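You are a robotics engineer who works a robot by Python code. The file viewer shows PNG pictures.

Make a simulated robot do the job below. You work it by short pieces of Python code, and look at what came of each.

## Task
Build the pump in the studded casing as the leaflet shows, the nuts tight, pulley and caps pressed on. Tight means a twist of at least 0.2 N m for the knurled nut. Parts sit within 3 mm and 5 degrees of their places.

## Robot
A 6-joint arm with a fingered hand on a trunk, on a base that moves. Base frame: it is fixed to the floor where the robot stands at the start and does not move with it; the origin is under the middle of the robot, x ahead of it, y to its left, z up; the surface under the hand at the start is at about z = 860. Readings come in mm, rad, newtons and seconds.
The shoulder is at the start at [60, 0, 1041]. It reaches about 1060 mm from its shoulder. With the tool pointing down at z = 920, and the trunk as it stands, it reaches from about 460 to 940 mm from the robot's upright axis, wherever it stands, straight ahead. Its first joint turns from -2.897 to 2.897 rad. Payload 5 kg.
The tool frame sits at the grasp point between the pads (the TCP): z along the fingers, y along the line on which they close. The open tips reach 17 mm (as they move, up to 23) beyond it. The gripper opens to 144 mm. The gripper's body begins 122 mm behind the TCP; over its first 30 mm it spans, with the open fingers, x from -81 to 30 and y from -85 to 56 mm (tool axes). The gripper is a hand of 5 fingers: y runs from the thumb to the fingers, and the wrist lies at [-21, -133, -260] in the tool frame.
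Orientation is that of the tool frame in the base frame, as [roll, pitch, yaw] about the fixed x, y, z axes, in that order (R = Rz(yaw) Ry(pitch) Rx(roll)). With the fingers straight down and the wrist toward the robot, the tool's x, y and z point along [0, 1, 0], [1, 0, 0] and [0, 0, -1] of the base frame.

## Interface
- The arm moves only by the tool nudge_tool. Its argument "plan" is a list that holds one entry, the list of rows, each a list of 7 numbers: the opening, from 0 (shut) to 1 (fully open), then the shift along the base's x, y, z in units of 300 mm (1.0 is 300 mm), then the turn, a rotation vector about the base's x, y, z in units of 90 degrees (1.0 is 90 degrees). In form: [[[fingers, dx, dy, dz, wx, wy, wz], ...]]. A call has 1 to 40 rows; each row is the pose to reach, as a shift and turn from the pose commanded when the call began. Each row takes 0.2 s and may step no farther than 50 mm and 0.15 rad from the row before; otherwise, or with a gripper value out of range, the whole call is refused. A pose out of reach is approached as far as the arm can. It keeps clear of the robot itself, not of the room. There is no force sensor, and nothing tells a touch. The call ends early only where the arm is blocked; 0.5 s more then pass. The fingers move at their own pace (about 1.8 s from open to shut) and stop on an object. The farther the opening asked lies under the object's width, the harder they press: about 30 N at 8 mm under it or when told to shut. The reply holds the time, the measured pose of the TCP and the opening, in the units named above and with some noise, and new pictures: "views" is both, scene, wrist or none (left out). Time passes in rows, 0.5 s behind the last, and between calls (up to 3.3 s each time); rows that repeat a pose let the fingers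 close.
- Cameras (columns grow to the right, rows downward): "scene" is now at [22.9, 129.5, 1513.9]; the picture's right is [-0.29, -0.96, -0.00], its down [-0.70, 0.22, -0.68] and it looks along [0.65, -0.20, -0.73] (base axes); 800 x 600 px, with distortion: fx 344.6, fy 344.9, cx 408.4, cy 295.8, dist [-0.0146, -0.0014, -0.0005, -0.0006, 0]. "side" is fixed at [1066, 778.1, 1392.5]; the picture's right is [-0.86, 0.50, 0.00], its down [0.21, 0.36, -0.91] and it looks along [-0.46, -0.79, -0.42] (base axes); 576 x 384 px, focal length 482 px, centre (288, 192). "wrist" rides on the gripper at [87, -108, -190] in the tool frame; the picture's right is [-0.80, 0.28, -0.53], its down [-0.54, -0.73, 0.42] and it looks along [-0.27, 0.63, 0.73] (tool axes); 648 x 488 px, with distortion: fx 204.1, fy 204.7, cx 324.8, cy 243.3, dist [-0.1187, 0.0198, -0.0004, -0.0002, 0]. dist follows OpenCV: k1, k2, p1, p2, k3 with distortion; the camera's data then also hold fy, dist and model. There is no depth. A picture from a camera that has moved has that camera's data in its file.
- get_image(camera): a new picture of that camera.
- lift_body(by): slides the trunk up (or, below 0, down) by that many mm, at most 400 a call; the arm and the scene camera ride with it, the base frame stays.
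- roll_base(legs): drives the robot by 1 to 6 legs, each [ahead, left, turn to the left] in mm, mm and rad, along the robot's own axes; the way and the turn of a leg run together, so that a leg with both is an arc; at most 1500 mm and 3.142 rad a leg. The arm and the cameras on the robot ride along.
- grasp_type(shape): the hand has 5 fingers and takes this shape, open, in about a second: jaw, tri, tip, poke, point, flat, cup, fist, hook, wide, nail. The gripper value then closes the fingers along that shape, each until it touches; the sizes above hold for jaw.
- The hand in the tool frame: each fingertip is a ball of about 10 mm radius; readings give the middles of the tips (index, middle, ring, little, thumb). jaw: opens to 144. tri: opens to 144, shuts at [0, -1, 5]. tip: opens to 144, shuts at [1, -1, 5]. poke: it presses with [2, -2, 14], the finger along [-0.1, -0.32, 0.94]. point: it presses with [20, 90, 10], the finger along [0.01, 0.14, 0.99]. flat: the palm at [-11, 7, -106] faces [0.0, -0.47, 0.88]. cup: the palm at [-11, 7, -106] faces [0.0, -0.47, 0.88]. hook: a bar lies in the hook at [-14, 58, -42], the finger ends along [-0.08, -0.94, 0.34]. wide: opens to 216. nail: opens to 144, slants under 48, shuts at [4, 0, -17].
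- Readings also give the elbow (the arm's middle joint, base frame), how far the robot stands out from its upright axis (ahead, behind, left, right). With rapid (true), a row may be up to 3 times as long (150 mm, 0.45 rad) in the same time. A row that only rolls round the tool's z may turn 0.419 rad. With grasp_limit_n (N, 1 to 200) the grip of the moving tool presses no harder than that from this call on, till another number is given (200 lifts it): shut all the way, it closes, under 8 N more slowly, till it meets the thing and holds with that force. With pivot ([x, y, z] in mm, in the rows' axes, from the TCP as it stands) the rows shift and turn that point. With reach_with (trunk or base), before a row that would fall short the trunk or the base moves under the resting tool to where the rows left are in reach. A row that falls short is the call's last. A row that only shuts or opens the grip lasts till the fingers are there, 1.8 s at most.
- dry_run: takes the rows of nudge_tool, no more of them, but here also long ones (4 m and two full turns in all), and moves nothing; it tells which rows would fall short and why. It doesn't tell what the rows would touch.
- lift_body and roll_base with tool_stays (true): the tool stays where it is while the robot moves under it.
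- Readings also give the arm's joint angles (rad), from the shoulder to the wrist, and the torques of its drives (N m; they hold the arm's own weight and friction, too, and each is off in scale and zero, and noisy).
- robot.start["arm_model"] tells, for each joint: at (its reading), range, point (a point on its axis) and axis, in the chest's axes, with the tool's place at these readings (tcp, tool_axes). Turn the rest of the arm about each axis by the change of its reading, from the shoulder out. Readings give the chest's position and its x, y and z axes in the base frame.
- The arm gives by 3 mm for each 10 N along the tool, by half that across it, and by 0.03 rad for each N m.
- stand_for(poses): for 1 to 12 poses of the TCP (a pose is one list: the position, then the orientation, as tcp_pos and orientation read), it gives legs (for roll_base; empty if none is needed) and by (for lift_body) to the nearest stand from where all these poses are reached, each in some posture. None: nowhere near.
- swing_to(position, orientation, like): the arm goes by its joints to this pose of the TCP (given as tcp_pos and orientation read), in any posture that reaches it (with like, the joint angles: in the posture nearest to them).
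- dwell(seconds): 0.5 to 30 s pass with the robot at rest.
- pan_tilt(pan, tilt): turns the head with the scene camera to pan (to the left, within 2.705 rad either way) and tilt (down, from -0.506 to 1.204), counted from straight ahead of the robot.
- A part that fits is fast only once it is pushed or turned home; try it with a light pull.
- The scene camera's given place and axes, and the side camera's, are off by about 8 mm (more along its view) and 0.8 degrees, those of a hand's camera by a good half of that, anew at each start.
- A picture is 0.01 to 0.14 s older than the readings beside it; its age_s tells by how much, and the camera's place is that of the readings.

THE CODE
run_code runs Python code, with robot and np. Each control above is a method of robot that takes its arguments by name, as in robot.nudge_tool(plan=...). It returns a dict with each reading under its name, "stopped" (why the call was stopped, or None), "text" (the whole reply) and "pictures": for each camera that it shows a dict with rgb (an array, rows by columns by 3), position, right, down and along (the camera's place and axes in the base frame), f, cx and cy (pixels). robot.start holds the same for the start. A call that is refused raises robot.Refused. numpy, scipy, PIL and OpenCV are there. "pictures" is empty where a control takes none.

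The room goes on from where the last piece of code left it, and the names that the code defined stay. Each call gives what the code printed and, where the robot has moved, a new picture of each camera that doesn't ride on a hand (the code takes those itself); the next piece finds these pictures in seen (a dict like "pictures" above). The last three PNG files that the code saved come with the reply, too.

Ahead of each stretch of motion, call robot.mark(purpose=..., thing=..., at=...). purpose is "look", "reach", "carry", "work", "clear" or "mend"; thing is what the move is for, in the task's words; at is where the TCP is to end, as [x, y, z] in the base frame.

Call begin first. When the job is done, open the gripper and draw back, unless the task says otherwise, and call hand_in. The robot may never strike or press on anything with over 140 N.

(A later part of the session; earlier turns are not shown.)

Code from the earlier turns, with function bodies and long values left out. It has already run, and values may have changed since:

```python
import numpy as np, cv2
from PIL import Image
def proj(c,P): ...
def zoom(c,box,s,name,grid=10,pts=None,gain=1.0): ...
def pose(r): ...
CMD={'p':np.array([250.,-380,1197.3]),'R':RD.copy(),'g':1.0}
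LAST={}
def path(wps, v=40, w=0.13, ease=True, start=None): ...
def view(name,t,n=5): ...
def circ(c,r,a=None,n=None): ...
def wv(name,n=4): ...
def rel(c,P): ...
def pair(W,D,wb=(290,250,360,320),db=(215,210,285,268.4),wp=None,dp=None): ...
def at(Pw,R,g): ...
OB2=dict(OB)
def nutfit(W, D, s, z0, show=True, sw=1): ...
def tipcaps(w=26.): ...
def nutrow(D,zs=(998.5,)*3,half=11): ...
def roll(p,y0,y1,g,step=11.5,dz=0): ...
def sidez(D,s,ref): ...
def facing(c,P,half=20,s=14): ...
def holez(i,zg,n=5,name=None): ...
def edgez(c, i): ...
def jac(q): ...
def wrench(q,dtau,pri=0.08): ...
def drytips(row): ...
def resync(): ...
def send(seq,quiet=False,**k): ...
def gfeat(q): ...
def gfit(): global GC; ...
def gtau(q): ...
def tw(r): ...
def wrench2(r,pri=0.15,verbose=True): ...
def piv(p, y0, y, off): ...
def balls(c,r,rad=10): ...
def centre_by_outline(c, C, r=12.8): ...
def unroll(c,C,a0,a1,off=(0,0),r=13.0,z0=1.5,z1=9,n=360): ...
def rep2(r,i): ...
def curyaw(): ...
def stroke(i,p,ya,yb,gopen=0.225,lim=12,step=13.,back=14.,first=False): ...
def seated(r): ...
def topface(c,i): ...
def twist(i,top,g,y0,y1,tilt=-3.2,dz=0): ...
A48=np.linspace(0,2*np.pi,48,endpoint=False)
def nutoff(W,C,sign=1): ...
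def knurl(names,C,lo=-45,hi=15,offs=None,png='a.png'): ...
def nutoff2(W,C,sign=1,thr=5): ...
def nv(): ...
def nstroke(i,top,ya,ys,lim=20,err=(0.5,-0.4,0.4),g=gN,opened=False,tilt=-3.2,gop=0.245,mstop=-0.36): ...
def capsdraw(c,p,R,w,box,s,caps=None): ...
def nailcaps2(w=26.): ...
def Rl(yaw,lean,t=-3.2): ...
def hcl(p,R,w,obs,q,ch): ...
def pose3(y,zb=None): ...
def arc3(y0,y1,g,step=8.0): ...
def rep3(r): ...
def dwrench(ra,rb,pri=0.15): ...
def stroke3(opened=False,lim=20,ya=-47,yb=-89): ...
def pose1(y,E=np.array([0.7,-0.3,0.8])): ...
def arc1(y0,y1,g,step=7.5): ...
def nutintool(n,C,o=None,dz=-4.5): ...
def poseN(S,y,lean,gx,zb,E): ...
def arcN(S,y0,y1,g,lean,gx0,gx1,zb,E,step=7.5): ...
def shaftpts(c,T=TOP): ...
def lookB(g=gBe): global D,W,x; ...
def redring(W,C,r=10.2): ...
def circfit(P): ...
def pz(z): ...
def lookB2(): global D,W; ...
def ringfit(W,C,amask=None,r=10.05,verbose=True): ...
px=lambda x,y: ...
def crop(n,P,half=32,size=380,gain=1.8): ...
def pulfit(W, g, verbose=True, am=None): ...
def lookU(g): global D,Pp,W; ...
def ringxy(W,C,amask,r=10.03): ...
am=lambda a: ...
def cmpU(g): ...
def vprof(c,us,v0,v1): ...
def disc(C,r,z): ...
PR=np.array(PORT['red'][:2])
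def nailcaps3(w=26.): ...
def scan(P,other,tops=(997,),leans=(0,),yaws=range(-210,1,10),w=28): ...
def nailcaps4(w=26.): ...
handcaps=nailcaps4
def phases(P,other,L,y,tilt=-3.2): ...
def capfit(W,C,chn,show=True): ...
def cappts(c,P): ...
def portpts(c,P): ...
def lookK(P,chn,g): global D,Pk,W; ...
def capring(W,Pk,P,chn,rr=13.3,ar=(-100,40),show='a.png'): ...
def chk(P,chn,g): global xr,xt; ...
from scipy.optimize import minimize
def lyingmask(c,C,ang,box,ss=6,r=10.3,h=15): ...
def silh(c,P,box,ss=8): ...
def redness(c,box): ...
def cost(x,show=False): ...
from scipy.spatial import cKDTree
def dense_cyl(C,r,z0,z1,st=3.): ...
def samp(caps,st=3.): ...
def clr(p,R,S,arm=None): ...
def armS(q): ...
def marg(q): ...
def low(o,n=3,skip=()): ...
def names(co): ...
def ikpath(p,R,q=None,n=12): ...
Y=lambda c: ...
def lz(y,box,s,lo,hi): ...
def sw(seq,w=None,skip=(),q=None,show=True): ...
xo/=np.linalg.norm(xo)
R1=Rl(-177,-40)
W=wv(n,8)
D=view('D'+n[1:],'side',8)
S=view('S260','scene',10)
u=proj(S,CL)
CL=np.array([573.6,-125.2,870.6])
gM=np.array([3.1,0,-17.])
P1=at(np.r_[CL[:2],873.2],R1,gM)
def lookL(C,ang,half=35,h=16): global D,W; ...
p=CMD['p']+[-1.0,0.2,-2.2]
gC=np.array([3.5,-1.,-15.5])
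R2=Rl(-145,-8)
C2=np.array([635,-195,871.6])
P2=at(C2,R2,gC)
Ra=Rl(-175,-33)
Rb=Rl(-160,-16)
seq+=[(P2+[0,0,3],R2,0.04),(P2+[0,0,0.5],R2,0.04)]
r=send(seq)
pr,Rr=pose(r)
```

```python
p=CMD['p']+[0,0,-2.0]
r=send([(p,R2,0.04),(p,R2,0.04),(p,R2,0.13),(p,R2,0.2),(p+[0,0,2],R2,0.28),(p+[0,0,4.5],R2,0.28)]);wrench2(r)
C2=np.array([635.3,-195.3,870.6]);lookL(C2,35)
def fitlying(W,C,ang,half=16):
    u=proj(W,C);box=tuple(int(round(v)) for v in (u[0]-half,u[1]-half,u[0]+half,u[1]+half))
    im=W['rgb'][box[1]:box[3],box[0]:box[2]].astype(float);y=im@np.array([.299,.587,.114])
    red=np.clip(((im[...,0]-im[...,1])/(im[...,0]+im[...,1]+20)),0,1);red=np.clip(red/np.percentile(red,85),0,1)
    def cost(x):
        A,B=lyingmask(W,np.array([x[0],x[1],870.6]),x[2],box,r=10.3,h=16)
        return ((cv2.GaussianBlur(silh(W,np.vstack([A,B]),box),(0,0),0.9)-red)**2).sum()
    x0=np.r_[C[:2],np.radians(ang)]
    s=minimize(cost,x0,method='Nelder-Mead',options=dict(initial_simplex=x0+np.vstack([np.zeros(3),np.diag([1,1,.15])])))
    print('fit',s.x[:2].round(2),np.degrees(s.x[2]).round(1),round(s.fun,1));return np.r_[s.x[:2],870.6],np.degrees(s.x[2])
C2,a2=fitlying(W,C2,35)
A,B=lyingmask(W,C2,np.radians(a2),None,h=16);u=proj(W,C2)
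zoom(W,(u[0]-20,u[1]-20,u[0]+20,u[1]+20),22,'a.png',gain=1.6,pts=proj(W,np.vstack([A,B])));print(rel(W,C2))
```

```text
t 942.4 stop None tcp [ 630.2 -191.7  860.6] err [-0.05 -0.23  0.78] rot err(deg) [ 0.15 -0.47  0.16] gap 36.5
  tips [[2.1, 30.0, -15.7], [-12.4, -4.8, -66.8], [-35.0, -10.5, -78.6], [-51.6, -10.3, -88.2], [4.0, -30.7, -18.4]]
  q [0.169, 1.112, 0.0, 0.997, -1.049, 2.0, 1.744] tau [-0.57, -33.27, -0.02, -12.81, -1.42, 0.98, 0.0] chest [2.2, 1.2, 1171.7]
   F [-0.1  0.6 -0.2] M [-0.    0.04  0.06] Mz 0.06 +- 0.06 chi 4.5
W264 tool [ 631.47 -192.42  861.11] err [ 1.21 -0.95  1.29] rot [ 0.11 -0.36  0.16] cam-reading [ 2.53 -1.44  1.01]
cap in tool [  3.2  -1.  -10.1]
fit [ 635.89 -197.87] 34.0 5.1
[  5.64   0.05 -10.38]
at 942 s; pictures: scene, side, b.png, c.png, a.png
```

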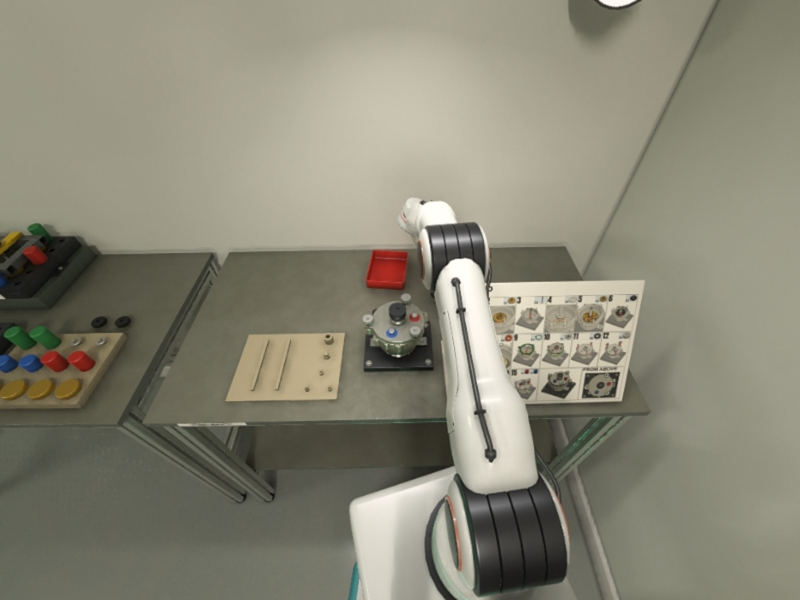

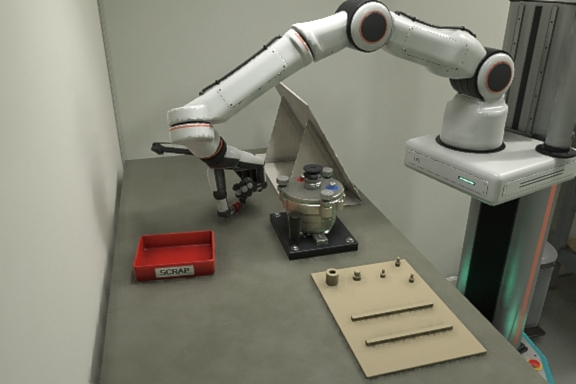

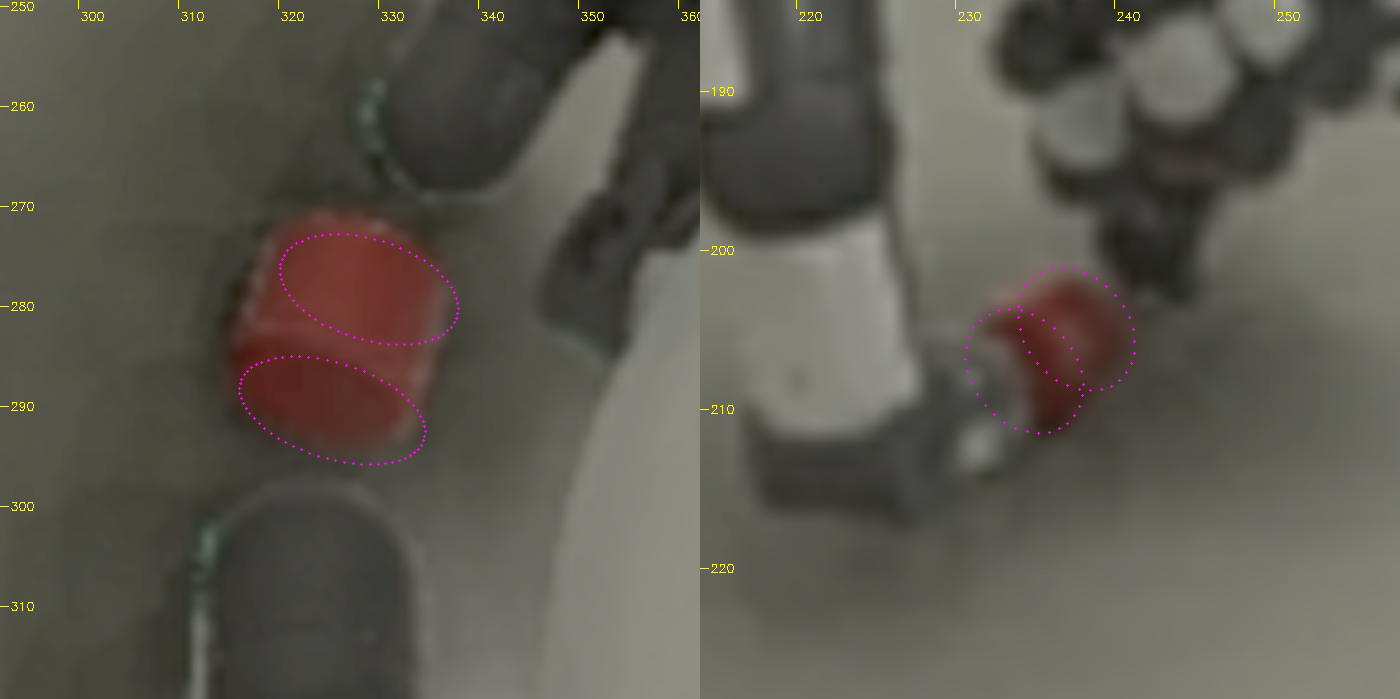

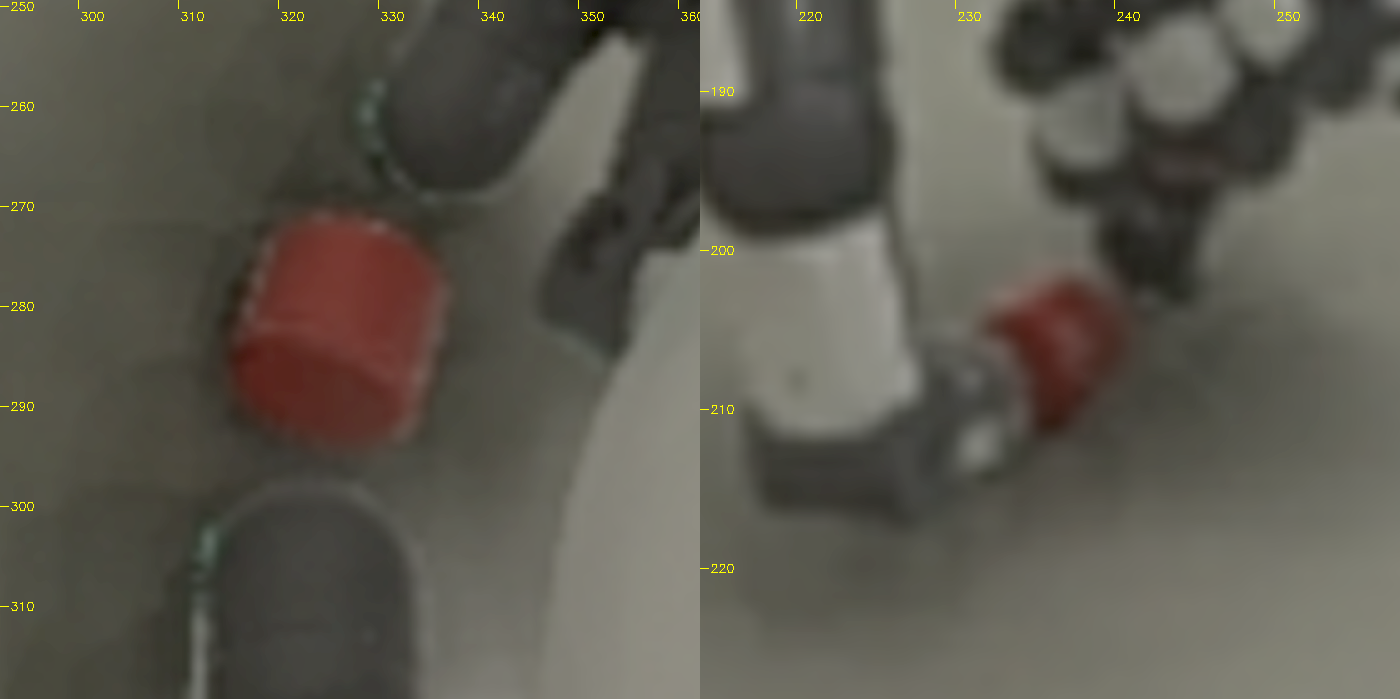

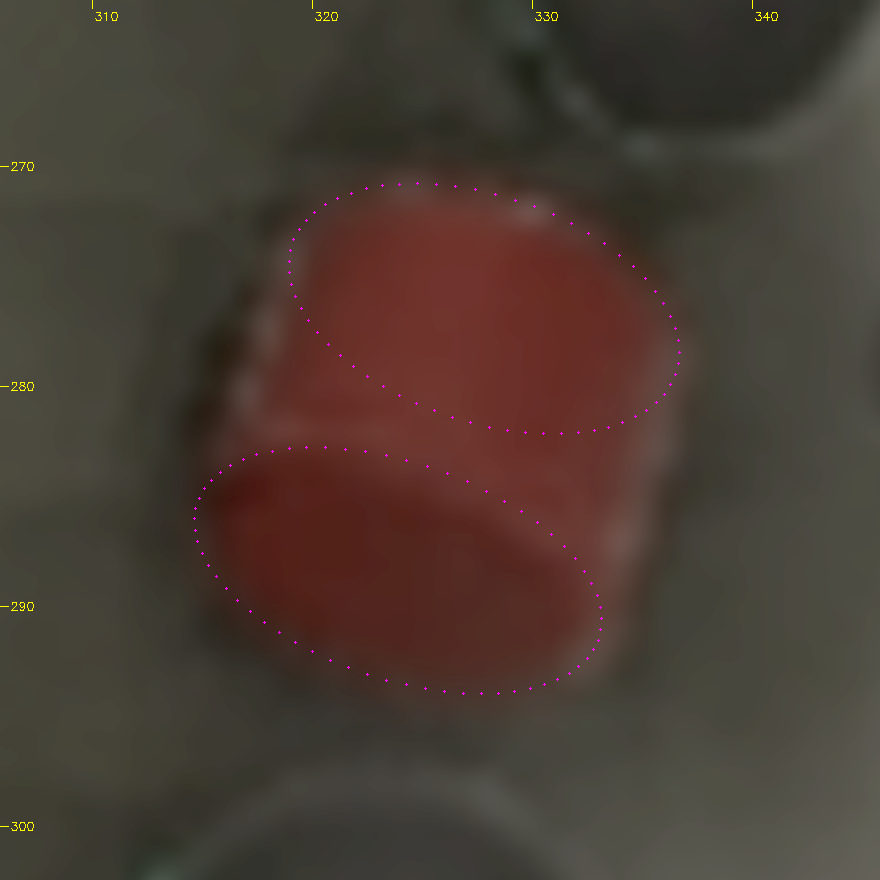

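```python
n=nv();W=wv(n,8);C2,a2=fitlying(W,C2,34)
def ballpts(W,Ct,r):
    Cw=W['tp']+W['tR']@np.array(Ct,float);v=Cw-W['position'];v/=np.linalg.norm(v);a=np.cross(v,[0,0,1.]);a/=np.linalg.norm(a);b=np.cross(v,a)
    return proj(W,Cw+r*(np.outer(np.cos(A48),a)+np.outer(np.sin(A48),b)))
tips=np.array(LAST['fingertips'])
zoom(W,(295,245,355,325),12,'a.png',gain=1.8,pts=np.vstack([ballpts(W,tips[4],10),ballpts(W,tips[0],9.5)]))
TH=W['tp']+W['tR']@tips[4];f=-np.array([np.cos(np.radians(a2)),np.sin(np.radians(a2)),0]);sd=np.array([-f[1],f[0],0]);O=np.r_[C2[:2],860.3]+8*f
print('thumb s,side,h',(TH-O)@f,(TH-O)@sd,TH[2]-860.3,'cmd err',W['tp']-CMD['p'])
```

```text
W265 tool [ 631.47 -192.42  861.11] err [ 1.21 -0.95  1.29] rot [ 0.11 -0.36  0.16] cam-reading [ 2.53 -1.44  1.01]
fit [ 635.88 -197.89] 34.5 4.7
thumb s,side,h -39.109542434249626 -1.1086688344539615 16.954798078432304 cmd err [ 1.21 -0.95  1.29]
at 942 s; pictures: a.png
```

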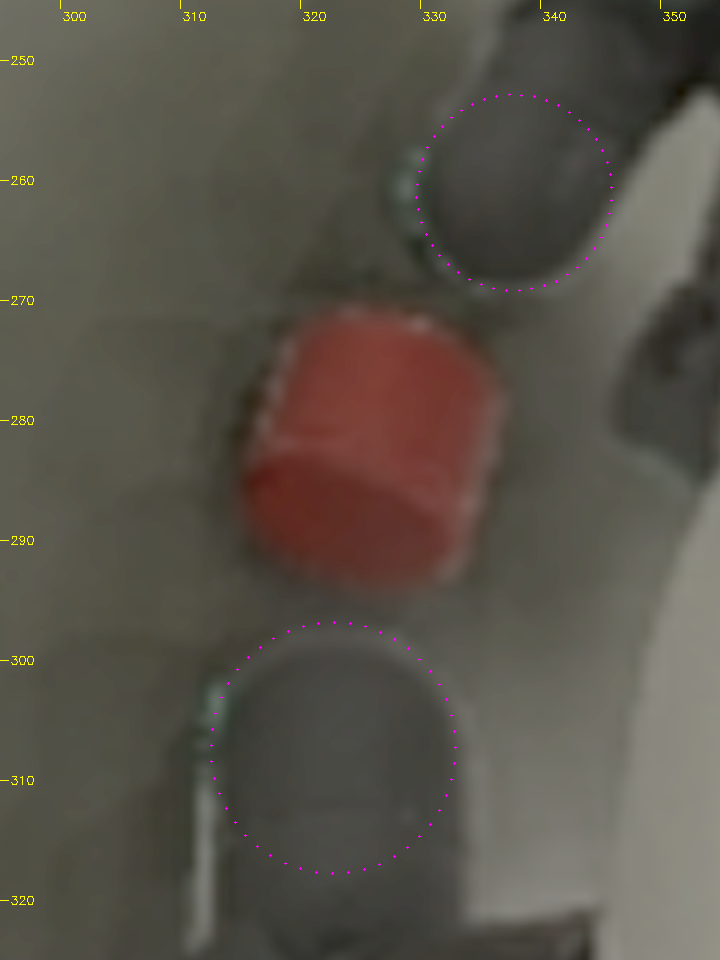

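```python
d0=np.array([(TH-O)@f,(TH-O)@sd,TH[2]-860.3]);p0=CMD['p'].copy()
arc=[(-35,17.5),(-30,18),(-26,18.8),(-22.5,21.6),(-19,24.3),(-15.5,26.7),(-12,28.8),(-8.5,30.5),(-5,31.6),(-1.5,32)]
seq=[(p0+f*(s-d0[0])+sd*(0-d0[1])+np.array([0,0,h-d0[2]]),R2,0.28) for s,h in arc]
robot.mark(purpose='mend',thing='red cap, stand it upright',at=[float(x) for x in seq[-1][0]])
r=send(seq);wrench2(r)
n=nv();W=wv(n,6);D=view('D'+n[1:],'side',6);CU=O+10.3*f+[0,0,16];u=proj(W,CU);v=proj(D,CU)
Image.fromarray(pair(W,D,(u[0]-40,u[1]-40,u[0]+40,u[1]+40),(v[0]-22,v[1]-22,v[0]+22,v[1]+22))).save('b.png')
Image.fromarray(W['rgb']).resize((1296,976),Image.BICUBIC).save('c.png')
```

```text
t 944.9 stop None tcp [ 600.6 -213.8  874. ] err [ 0.7  -0.1  -0.86] rot err(deg) [ 0.24 -0.4   0.16] gap 37.0
  tips [[2.1, 30.0, -15.7], [-12.4, -4.8, -66.8], [-35.0, -10.5, -78.6], [-51.6, -10.3, -88.2], [2.9, -32.3, -17.9]]
  q [0.209, 1.007, 0.0, 1.161, -1.023, 1.904, 1.782] tau [-0.15, -32.48, -0.12, -12.55, -1.47, 1.02, 0.0] chest [2.1, 1.1, 1171.7]
   F [-0.2  0.2  0.3] M [ 0.05 -0.01  0.06] Mz 0.06 +- 0.06 chi 4.0
W266 tool [ 601.   -214.18  874.08] err [ 1.1  -0.48 -0.79] rot [ 0.17 -0.34  0.18] cam-reading [ 0.79 -0.76  0.15]
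at 945 s; pictures: scene, side, b.png, c.png
```

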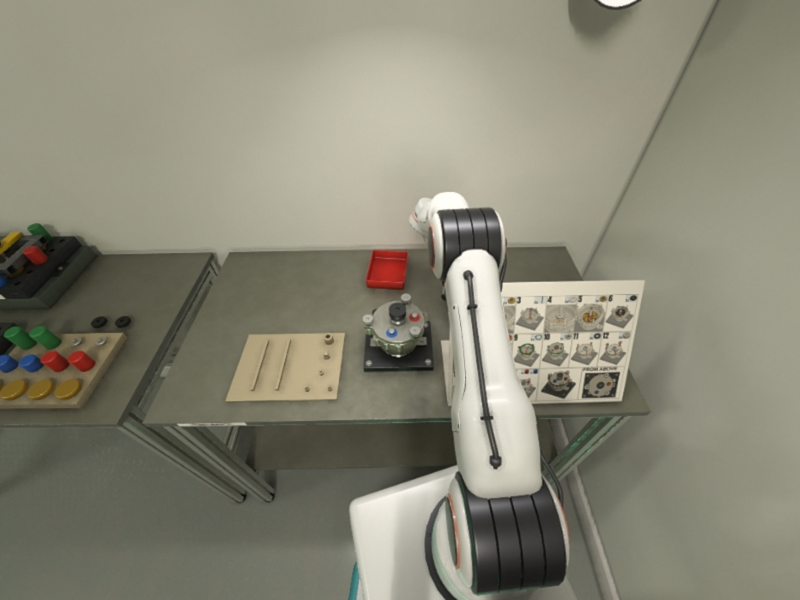

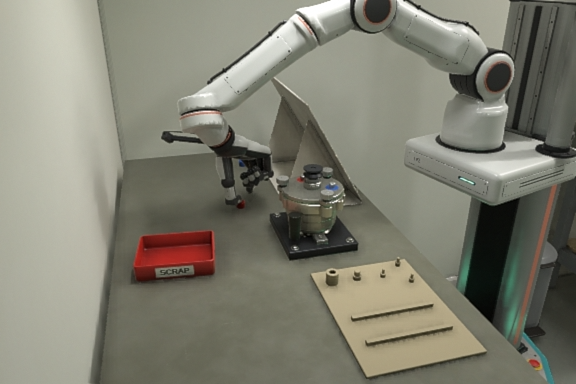

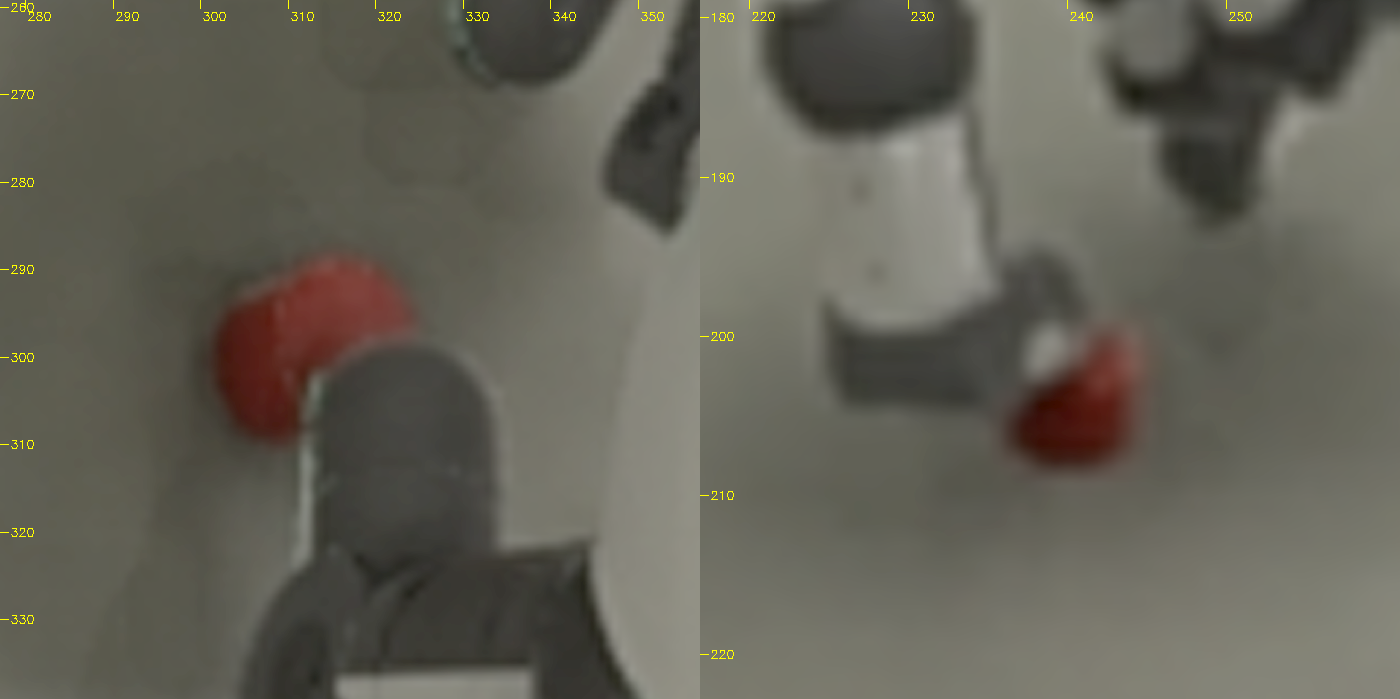

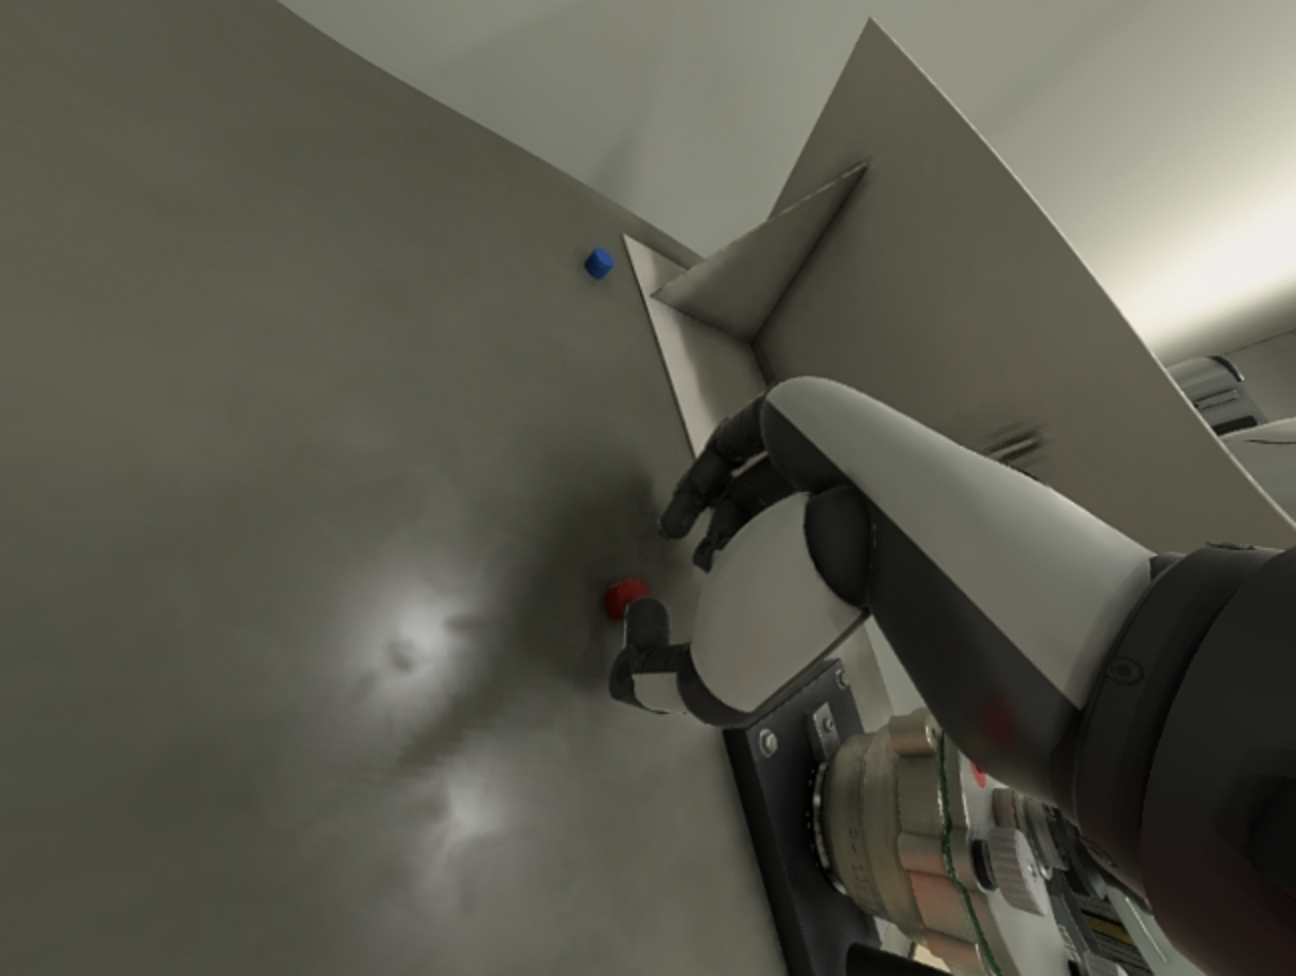

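```python
def fitstand(W,C,chn='r',free_z=False,half=18,mask=None,show=None,r=10.3,h=16,verbose=True):
    # C: middle of the top; fits the outline of an upright cap to its colour
    u=proj(W,C-[0,0,8]);box=tuple(int(round(v)) for v in (u[0]-half,u[1]-half,u[0]+half,u[1]+half))
    im=W['rgb'][box[1]:box[3],box[0]:box[2]].astype(float)
    c=(im[...,0]-im[...,1]) if chn=='r' else (im[...,2]-im[...,0])
    red=np.clip(c/(im.sum(-1)+25),0,1);red=np.clip(red/np.percentile(red,88),0,1)
    wt=np.ones_like(red)
    if mask is not None:
        for Ct,rr in mask:
            Cw=W['tp']+W['tR']@np.array(Ct,float);uu=proj(W,Cw);rad=rr*204/np.linalg.norm(Cw-W['position'])
            yy,xx=np.mgrid[box[1]:box[3],box[0]:box[2]];wt[np.hypot(xx-uu[0],yy-uu[1])<rad]=0
    def pts(x): return np.vstack([circ(np.r_[x[:2],C[2]],r,A48),circ(np.r_[x[:2],C[2]-h],r,A48)])
    cost=lambda x:(wt*(cv2.GaussianBlur(silh(W,pts(x),box),(0,0),0.9)-red)**2).sum()
    x0=C[:2].copy();s=minimize(cost,x0,method='Nelder-Mead',options=dict(initial_simplex=x0+np.vstack([np.zeros(2),np.eye(2)*1.5]),xatol=.02))
    Cn=np.r_[s.x,C[2]]
    if verbose: print('cap top',Cn.round(2),'in tool',rel(W,Cn).round(2),'cost',round(s.fun,1))
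    if show: zoom(W,box,24,show,gain=1.7,pts=proj(W,pts(s.x)))
    return Cn
tips=np.array(LAST['fingertips'])
CU=fitstand(W,np.r_[CU[:2],876.3],mask=[(tips[4],12),(tips[4]+[0,-8,-1],12)])
gK2=np.array([3.65,-1.4,-17.3]);err=np.array([1.0,-0.5,0])
PK=at(np.r_[CU[:2],872.6],R2,gK2)-err;print(PK,CMD['p'])
robot.mark(purpose='reach',thing='red cap',at=[float(x) for x in PK])
seq=path([(np.r_[PK[:2]+(CMD['p'][:2]-PK[:2])*0.25,CMD['p'][2]],R2,0.25),(PK+[0,0,10],R2,0.22),(PK+[0,0,1.5],R2,0.21)],v=6)
r=send(seq);wrench2(r)
n=nv();W=wv(n,8);tips=np.array(LAST['fingertips'])
CU=fitstand(W,CU,mask=[(tips[4],11.5),(tips[0],10)],show='a.png')
```

```text
cap top [ 619.18 -208.75  876.3 ] in tool [  5.69 -17.82  -3.92] cost 6.7
[ 612.8  -204.68  856.08] [ 599.9  -213.7   874.86]
t 946.7 stop None tcp [ 612.8 -205.3  858.2] err [-0.   -0.62  0.62] rot err(deg) [ 0.14 -0.26  0.18] gap 31.4
  tips [[2.6, 25.7, -16.2], [-12.0, -7.0, -67.1], [-35.0, -10.5, -78.6], [-52.3, -11.2, -87.7], [4.1, -25.7, -17.8]]
  q [0.192, 1.068, 0.0, 1.091, -1.023, 1.927, 1.78] tau [-0.58, -32.99, 0.09, -12.3, -1.29, 0.85, 0.05] chest [2.1, 1.1, 1171.8]
   F [ 0.7  0.5 -0.9] M [ 0.02 -0.    0.02] Mz 0.02 +- 0.06 chi 2.5
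W267 tool [ 613.95 -205.54  857.77] err [ 1.15 -0.86  0.19] rot [ 0.12 -0.25  0.17] cam-reading [ 2.31 -0.48 -0.86]
cap top [ 619.64 -209.62  876.3 ] in tool [  3.98  -1.31 -19.36] cost 6.1
at 947 s; pictures: scene, side, a.png
```

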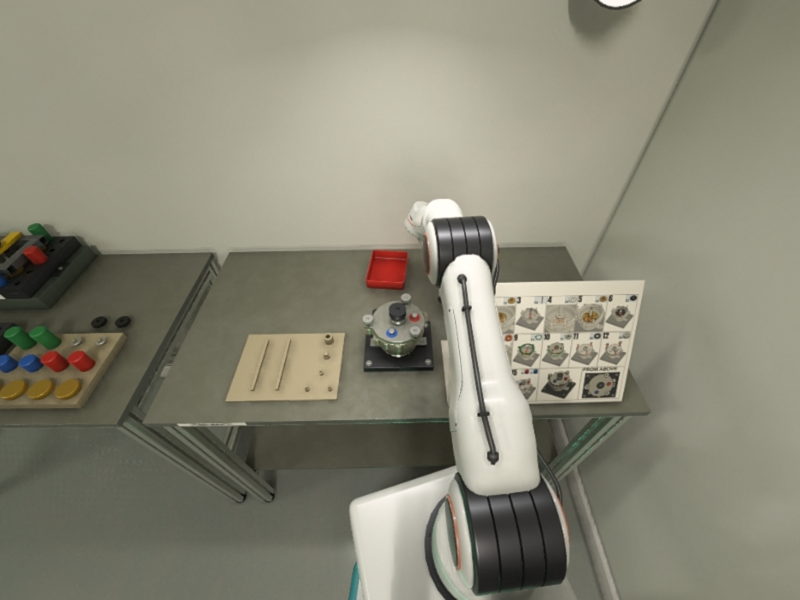

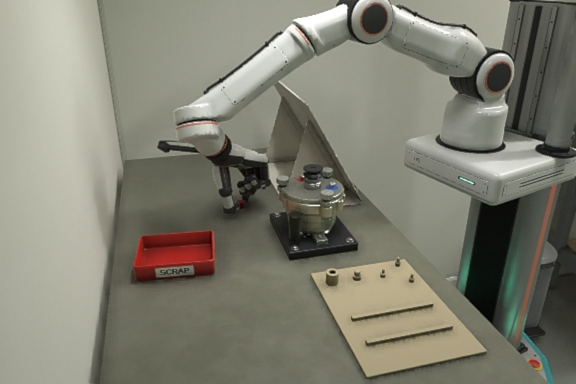

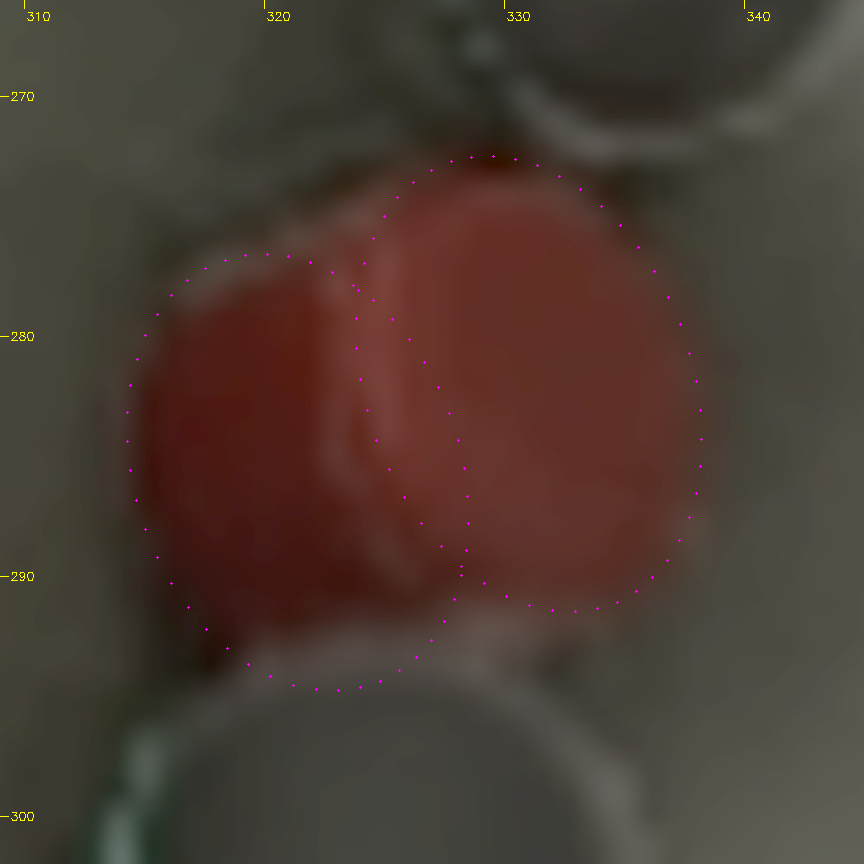

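```python
p=CMD['p']+xo*0.3+[0,0,-2.4]
r=send([(p,R2,0.21),(p,R2,0.21),(p,R2,0.10),(p,R2,0.06),(p,R2,0.06)],grasp_limit_n=4);wrench2(r)
n=nv();W=wv(n,4);tips=np.array(LAST['fingertips']);msk=lambda t:[(t[4],11),(t[0]+[0,3,0],8)]
CU=fitstand(W,CU,mask=msk(tips),show='a.png');gR=rel(W,CU)
robot.mark(purpose='carry',thing='red cap',at=[532.,-39.,985.])
r=send([(p+[0,0,2],R2,0.06),(p+[0,0,7],R2,0.06),(p+[0,0,15],R2,0.06),(p+[0,0,24],R2,0.06)])
n=nv();W=wv(n,4);tips=np.array(LAST['fingertips'])
Ck=fitstand(W,W['tp']+W['tR']@gR,mask=msk(tips),show='b.png')
```

```text
t 948.9 stop None tcp [ 612.9 -206.   856.3] err [-0.07 -1.07  1.12] rot err(deg) [ 0.14 -0.26  0.18] gap 15.6
  tips [[5.0, 16.7, -15.7], [-11.7, -5.1, -77.0], [-35.2, -9.0, -87.6], [-52.8, -8.9, -95.7], [3.0, -20.9, -17.7]]
  q [0.194, 1.07, 0.0, 1.091, -1.021, 1.922, 1.784] tau [-0.31, -32.87, -0.01, -11.66, -1.33, 0.93, 0.13] chest [2.1, 1.1, 1171.7]
   F [ 0.   0.1 -1.3] M [ 0.    0.   -0.05] Mz -0.05 +- 0.06 chi 1.1
W268 tool [ 613.46 -206.42  855.76] err [ 0.49 -1.49  0.58] rot [ 0.11 -0.24  0.15] cam-reading [ 1.12 -0.84 -1.07]
cap top [ 618.69 -209.58  876.3 ] in tool [  2.7   -1.37 -21.21] cost 9.5
t 950.1 stop None tcp [ 613.4 -205.4  880.6] err [ 0.43 -0.47  1.42] rot err(deg) [ 0.15 -0.47  0.16] gap 15.5
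  tips [[5.0, 16.7, -15.7], [-11.9, -5.1, -77.7], [-36.1, -7.5, -88.4], [-52.8, -8.9, -95.7], [3.0, -20.9, -17.7]]
  q [0.194, 1.026, 0.0, 1.105, -1.04, 1.958, 1.754] tau [0.06, -33.17, 0.07, -11.73, -1.46, 1.04, -0.05] chest [2.1, 1.1, 1171.7]
W269 tool [ 614.04 -206.24  880.64] err [ 1.07 -1.31  1.46] rot [ 0.15 -0.39  0.19] cam-reading [ 1.29 -1.68  0.07]
cap top [ 619.65 -209.7   901.18] in tool [  3.18  -1.54 -21.29] cost 9.4
at 950 s; pictures: scene, side, a.png, b.png
```

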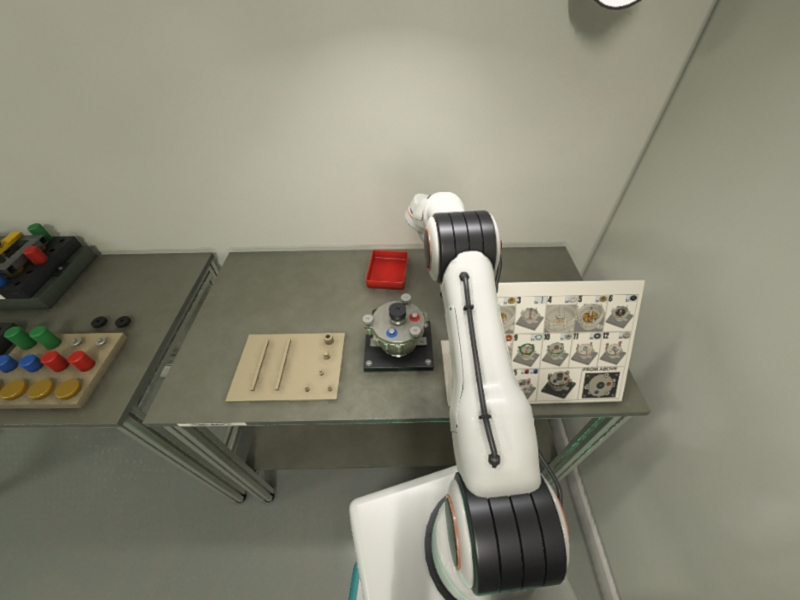

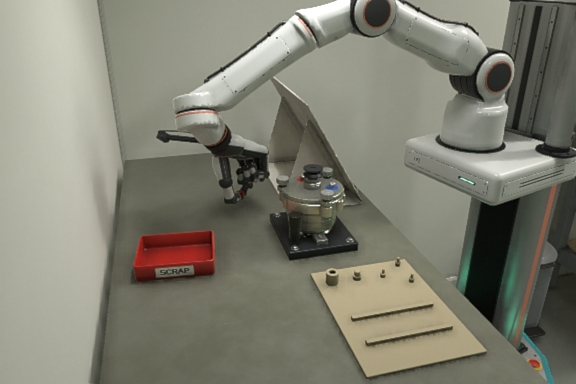

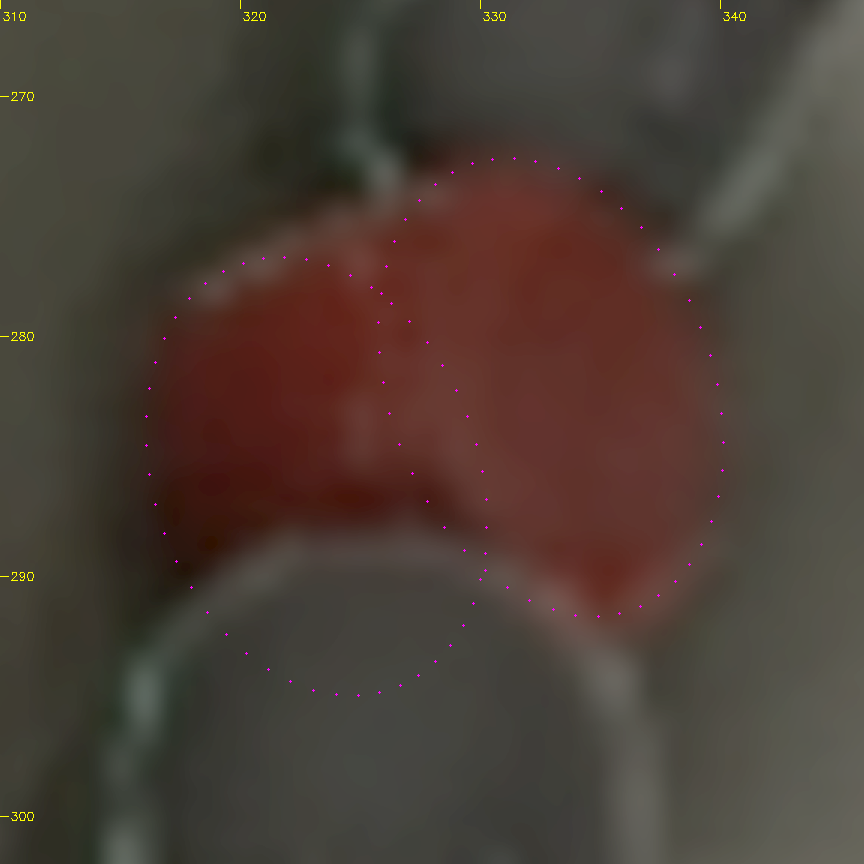

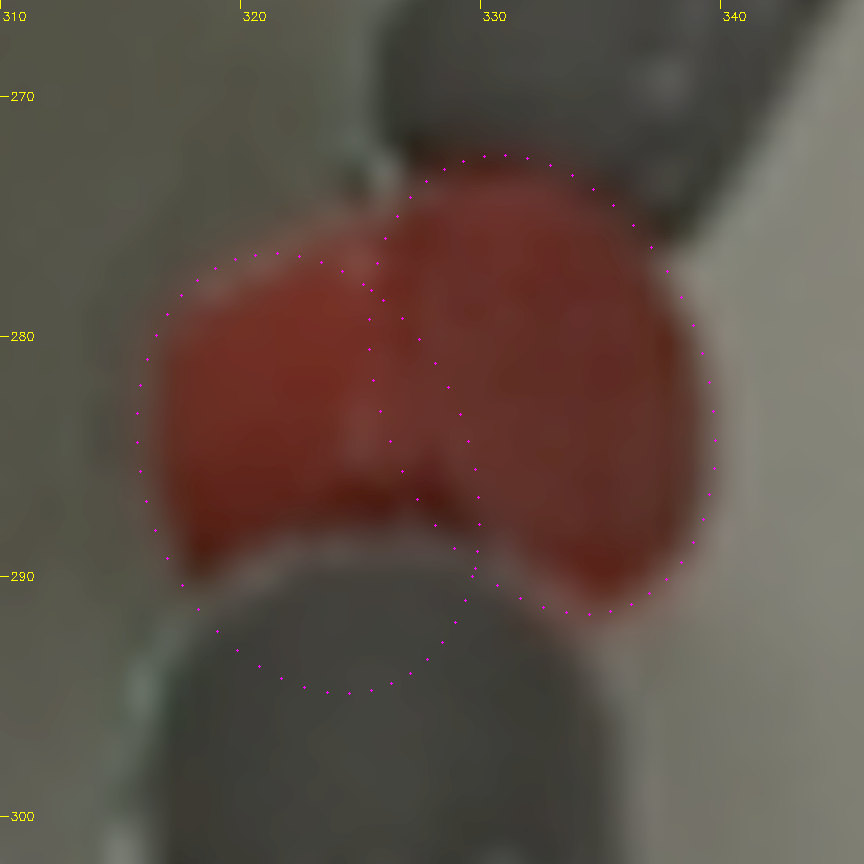

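```python
gR=np.array([2.95,-1.45,-21.25]);RP=Rl(-145,-8)
PH=at(np.r_[PR[:2],1012],RP,gR)-np.array([0.7,-0.5,0]);print(PH)
seq=path([((620,-172,955),RP,0.06),((596,-108,1022),RP,0.06),(PH+xo*20+[0,0,34],RP,0.06),(PH+xo*4+[0,0,18],RP,0.06)],v=28)
seq+=[(PH+xo*1.5+[0,0,10],RP,0.06),(PH+xo*.3+[0,0,4],RP,0.06),(PH,RP,0.06)]
sw(seq,w=17)
for i,(p,R,g) in enumerate(seq): print(i,p.round(1),low(clr(p,R,samp(handcaps(17))),2))
```

```text
[533.36 -39.99 991.48]
15 rows {'pump': (0.2, 0, 14), 'leaf': (17.4, 13, 10), 'table': (33.8, 0, 0), 'lbase': (87.7, 4, 0), 'plate': (89.2, 10, 0), 'bolt': (90.9, 12, 0), 'tray': (99.0, 2, 0)} step 0.1 margin 0.6 q [-0.05  0.62  0.    1.53 -0.94  2.04  1.91]
0 [ 615.  -202.2  888.6] [(33.8, 'table', 0), (75.0, 'pump', 11)]
1 [ 618.  -195.4  908.2] [(53.4, 'table', 0), (72.9, 'pump', 11)]
2 [ 619.7 -184.5  932.8] [(75.2, 'pump', 11), (77.9, 'table', 0)]
3 [ 620.  -171.8  955.3] [(75.6, 'pump', 12), (82.4, 'leaf', 15)]
4 [ 617.4 -156.3  978.8] [(67.2, 'leaf', 15), (75.3, 'pump', 12)]
5 [ 610.7 -137.9 1002. ] [(53.2, 'leaf', 15), (73.9, 'pump', 1)]
6 [ 601.5 -118.4 1018.3] [(46.9, 'leaf', 15), (61.8, 'pump', 1)]
7 [ 589.9  -99.4 1023. ] [(41.2, 'leaf', 9), (48.4, 'pump', 1)]
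8 [ 569.3  -79.7 1024.6] [(25.6, 'leaf', 14), (36.7, 'pump', 1)]
9 [ 548.7  -60.8 1025.4] [(18.2, 'leaf', 14), (32.1, 'pump', 0)]
10 [ 539.   -48.5 1018.3] [(15.2, 'pump', 0), (17.4, 'leaf', 13)]
11 [ 535.7  -43.3 1009.5] [(5.4, 'pump', 0), (18.4, 'leaf', 13)]
12 [ 534.2  -41.2 1001.5] [(1.7, 'pump', 0), (21.0, 'leaf', 13)]
13 [533.5 -40.2 995.5] [(0.5, 'pump', 0), (22.2, 'leaf', 13)]
14 [533.4 -40.  991.5] [(0.2, 'pump', 0), (23.6, 'leaf', 13)]
at 950 s; pictures: none, as the robot has not moved
```

```python
parts=dict(pulley=dense_cyl((542.9,-1.9),20.85,1003.5,1019.3,1.),boss=np.vstack([dense_cyl((542.9,-1.9),19,977,990,1.),dense_cyl((542.9,-1.9),15,990,1003.5,1.5)]),
 st2=dense_cyl((594.7,-38.6),13,982,995,1.),st3=dense_cyl((486.9,-28.7),13,982,995,1.),st1=dense_cyl((554.8,69.4),13,982,995,1.),leaf=OB2['leaf'])
TP={k:cKDTree(v) for k,v in parts.items()}
def clp(p,R,w):
    S_=samp(handcaps(w),1.);P=p+S_[0]@R.T
    return {k:round(float((t.query(P)[0]-S_[1]).min()),1) for k,t in TP.items()}
for yaw in (-145,-148,-151,-154):
    R=Rl(yaw,-8);print(yaw)
    for top in (1018,1010,1005,1003,1000,997,993):
        o=clp(at(np.r_[PR[:2],top],R,gR),R,19.);print('   ',top,{k:v for k,v in o.items() if v<12})
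```

```text
-145
    1018 {'pulley': 1.0, 'boss': 9.8}
    1010 {'pulley': 1.0, 'boss': 7.1, 'st2': 7.7}
    1005 {'pulley': 1.3, 'boss': 6.8, 'st2': 4.8}
    1003 {'pulley': 1.9, 'boss': 5.6, 'st2': 3.9}
    1000 {'pulley': 3.3, 'boss': 4.2, 'st2': 3.0}
    997 {'pulley': 5.1, 'boss': 3.2, 'st2': 2.6}
    993 {'pulley': 2.7, 'boss': 2.9, 'st2': 2.3}
-148
    1018 {'pulley': 2.4, 'boss': 10.9}
    1010 {'pulley': 2.4, 'boss': 8.4, 'st2': 6.0}
    1005 {'pulley': 2.7, 'boss': 7.7, 'st2': 2.8}
    1003 {'pulley': 3.2, 'boss': 6.6, 'st2': 1.8}
    1000 {'pulley': 4.5, 'boss': 5.3, 'st2': 0.7}
    997 {'pulley': 5.9, 'boss': 4.5, 'st2': 0.3}
    993 {'pulley': 2.1, 'boss': 4.2, 'st2': -0.1}
-151
    1018 {'pulley': 3.6, 'boss': 11.9, 'st2': 11.4}
    1010 {'pulley': 3.6, 'boss': 9.6, 'st2': 4.5}
    1005 {'pulley': 3.9, 'boss': 8.6, 'st2': 0.9}
    1003 {'pulley': 4.4, 'boss': 7.6, 'st2': -0.3}
    1000 {'pulley': 5.7, 'boss': 6.4, 'st2': -1.5}
    997 {'pulley': 5.6, 'boss': 5.7, 'st2': -2.1}
    993 {'pulley': 1.6, 'boss': 5.5, 'st2': -2.5}
-154
    1018 {'pulley': 4.7, 'st2': 10.5}
    1010 {'pulley': 4.7, 'boss': 10.7, 'st2': 3.2}
    1005 {'pulley': 5.1, 'boss': 9.5, 'st2': -0.8}
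    1003 {'pulley': 5.6, 'boss': 8.5, 'st2': -2.2}
    1000 {'pulley': 6.7, 'boss': 7.4, 'st2': -3.7}
    997 {'pulley': 5.4, 'boss': 6.8, 'st2': -4.4}
    993 {'pulley': 1.4, 'boss': 6.6, 'st2': -4.9}
at 950 s; pictures: none, as the robot has not moved
```

```python
RP=Rl(-146,-8);xo=RP[:,0].copy();xo[2]=0;xo/=np.linalg.norm(xo);yo=np.array([xo[1],-xo[0],0])
PH=at(np.r_[PR[:2],1011],RP,gR)+xo*1.8
seq=path([((620,-172,955),RP,0.06),((596,-108,1022),RP,0.06),(PH+xo*20+[0,0,34],RP,0.06),(PH+xo*4+[0,0,19],RP,0.06)],v=28)
seq+=[(PH+xo*1.8+[0,0,11],RP,0.06),(PH+xo*.6+[0,0,4.5],RP,0.06),(PH,RP,0.06)]
r=send(seq);wrench2(r)
chk(PR[:2],'r',gR)
```

```text
t 953.4 stop None tcp [536.5 -42.8 992.4] err [ 1.38 -0.92  1.92] rot err(deg) [-0.05  0.01 -0.09] gap 15.5
  tips [[5.0, 16.7, -15.7], [-11.9, -5.1, -77.7], [-36.1, -7.5, -88.4], [-52.8, -8.9, -95.7], [3.0, -20.9, -17.7]]
  q [-0.045, 0.625, 0.0, 1.518, -0.941, 2.053, 1.916] tau [-0.13, -27.65, -0.16, -11.54, -0.83, 1.17, 0.01] chest [1.0, 0.4, 1171.0]
   F [-0.3  0.3 -0. ] M [ 0.08 -0.09  0.06] Mz 0.06 +- 0.06 chi 1.7
W270 tool [535.87 -42.97 991.81] err [ 0.75 -1.09  1.33] rot [-0.1   0.01 -0.1 ] cam-reading [-1.26 -0.35 -1.19]
W270 cap top by the grip [ 541.33  -46.33 1012.33]
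circle [538.8  -45.02 976.7   13.8 ] n [28] res 0.2
circle [ 541.3   -46.05 1011.73   10.4 ] n [35] res 0.1
cap top - port [ 2.5  -1.03] in tool [  2.7  -1.6 -21.2]
at 953 s; pictures: scene, side, a.png, b.png, c.png
```

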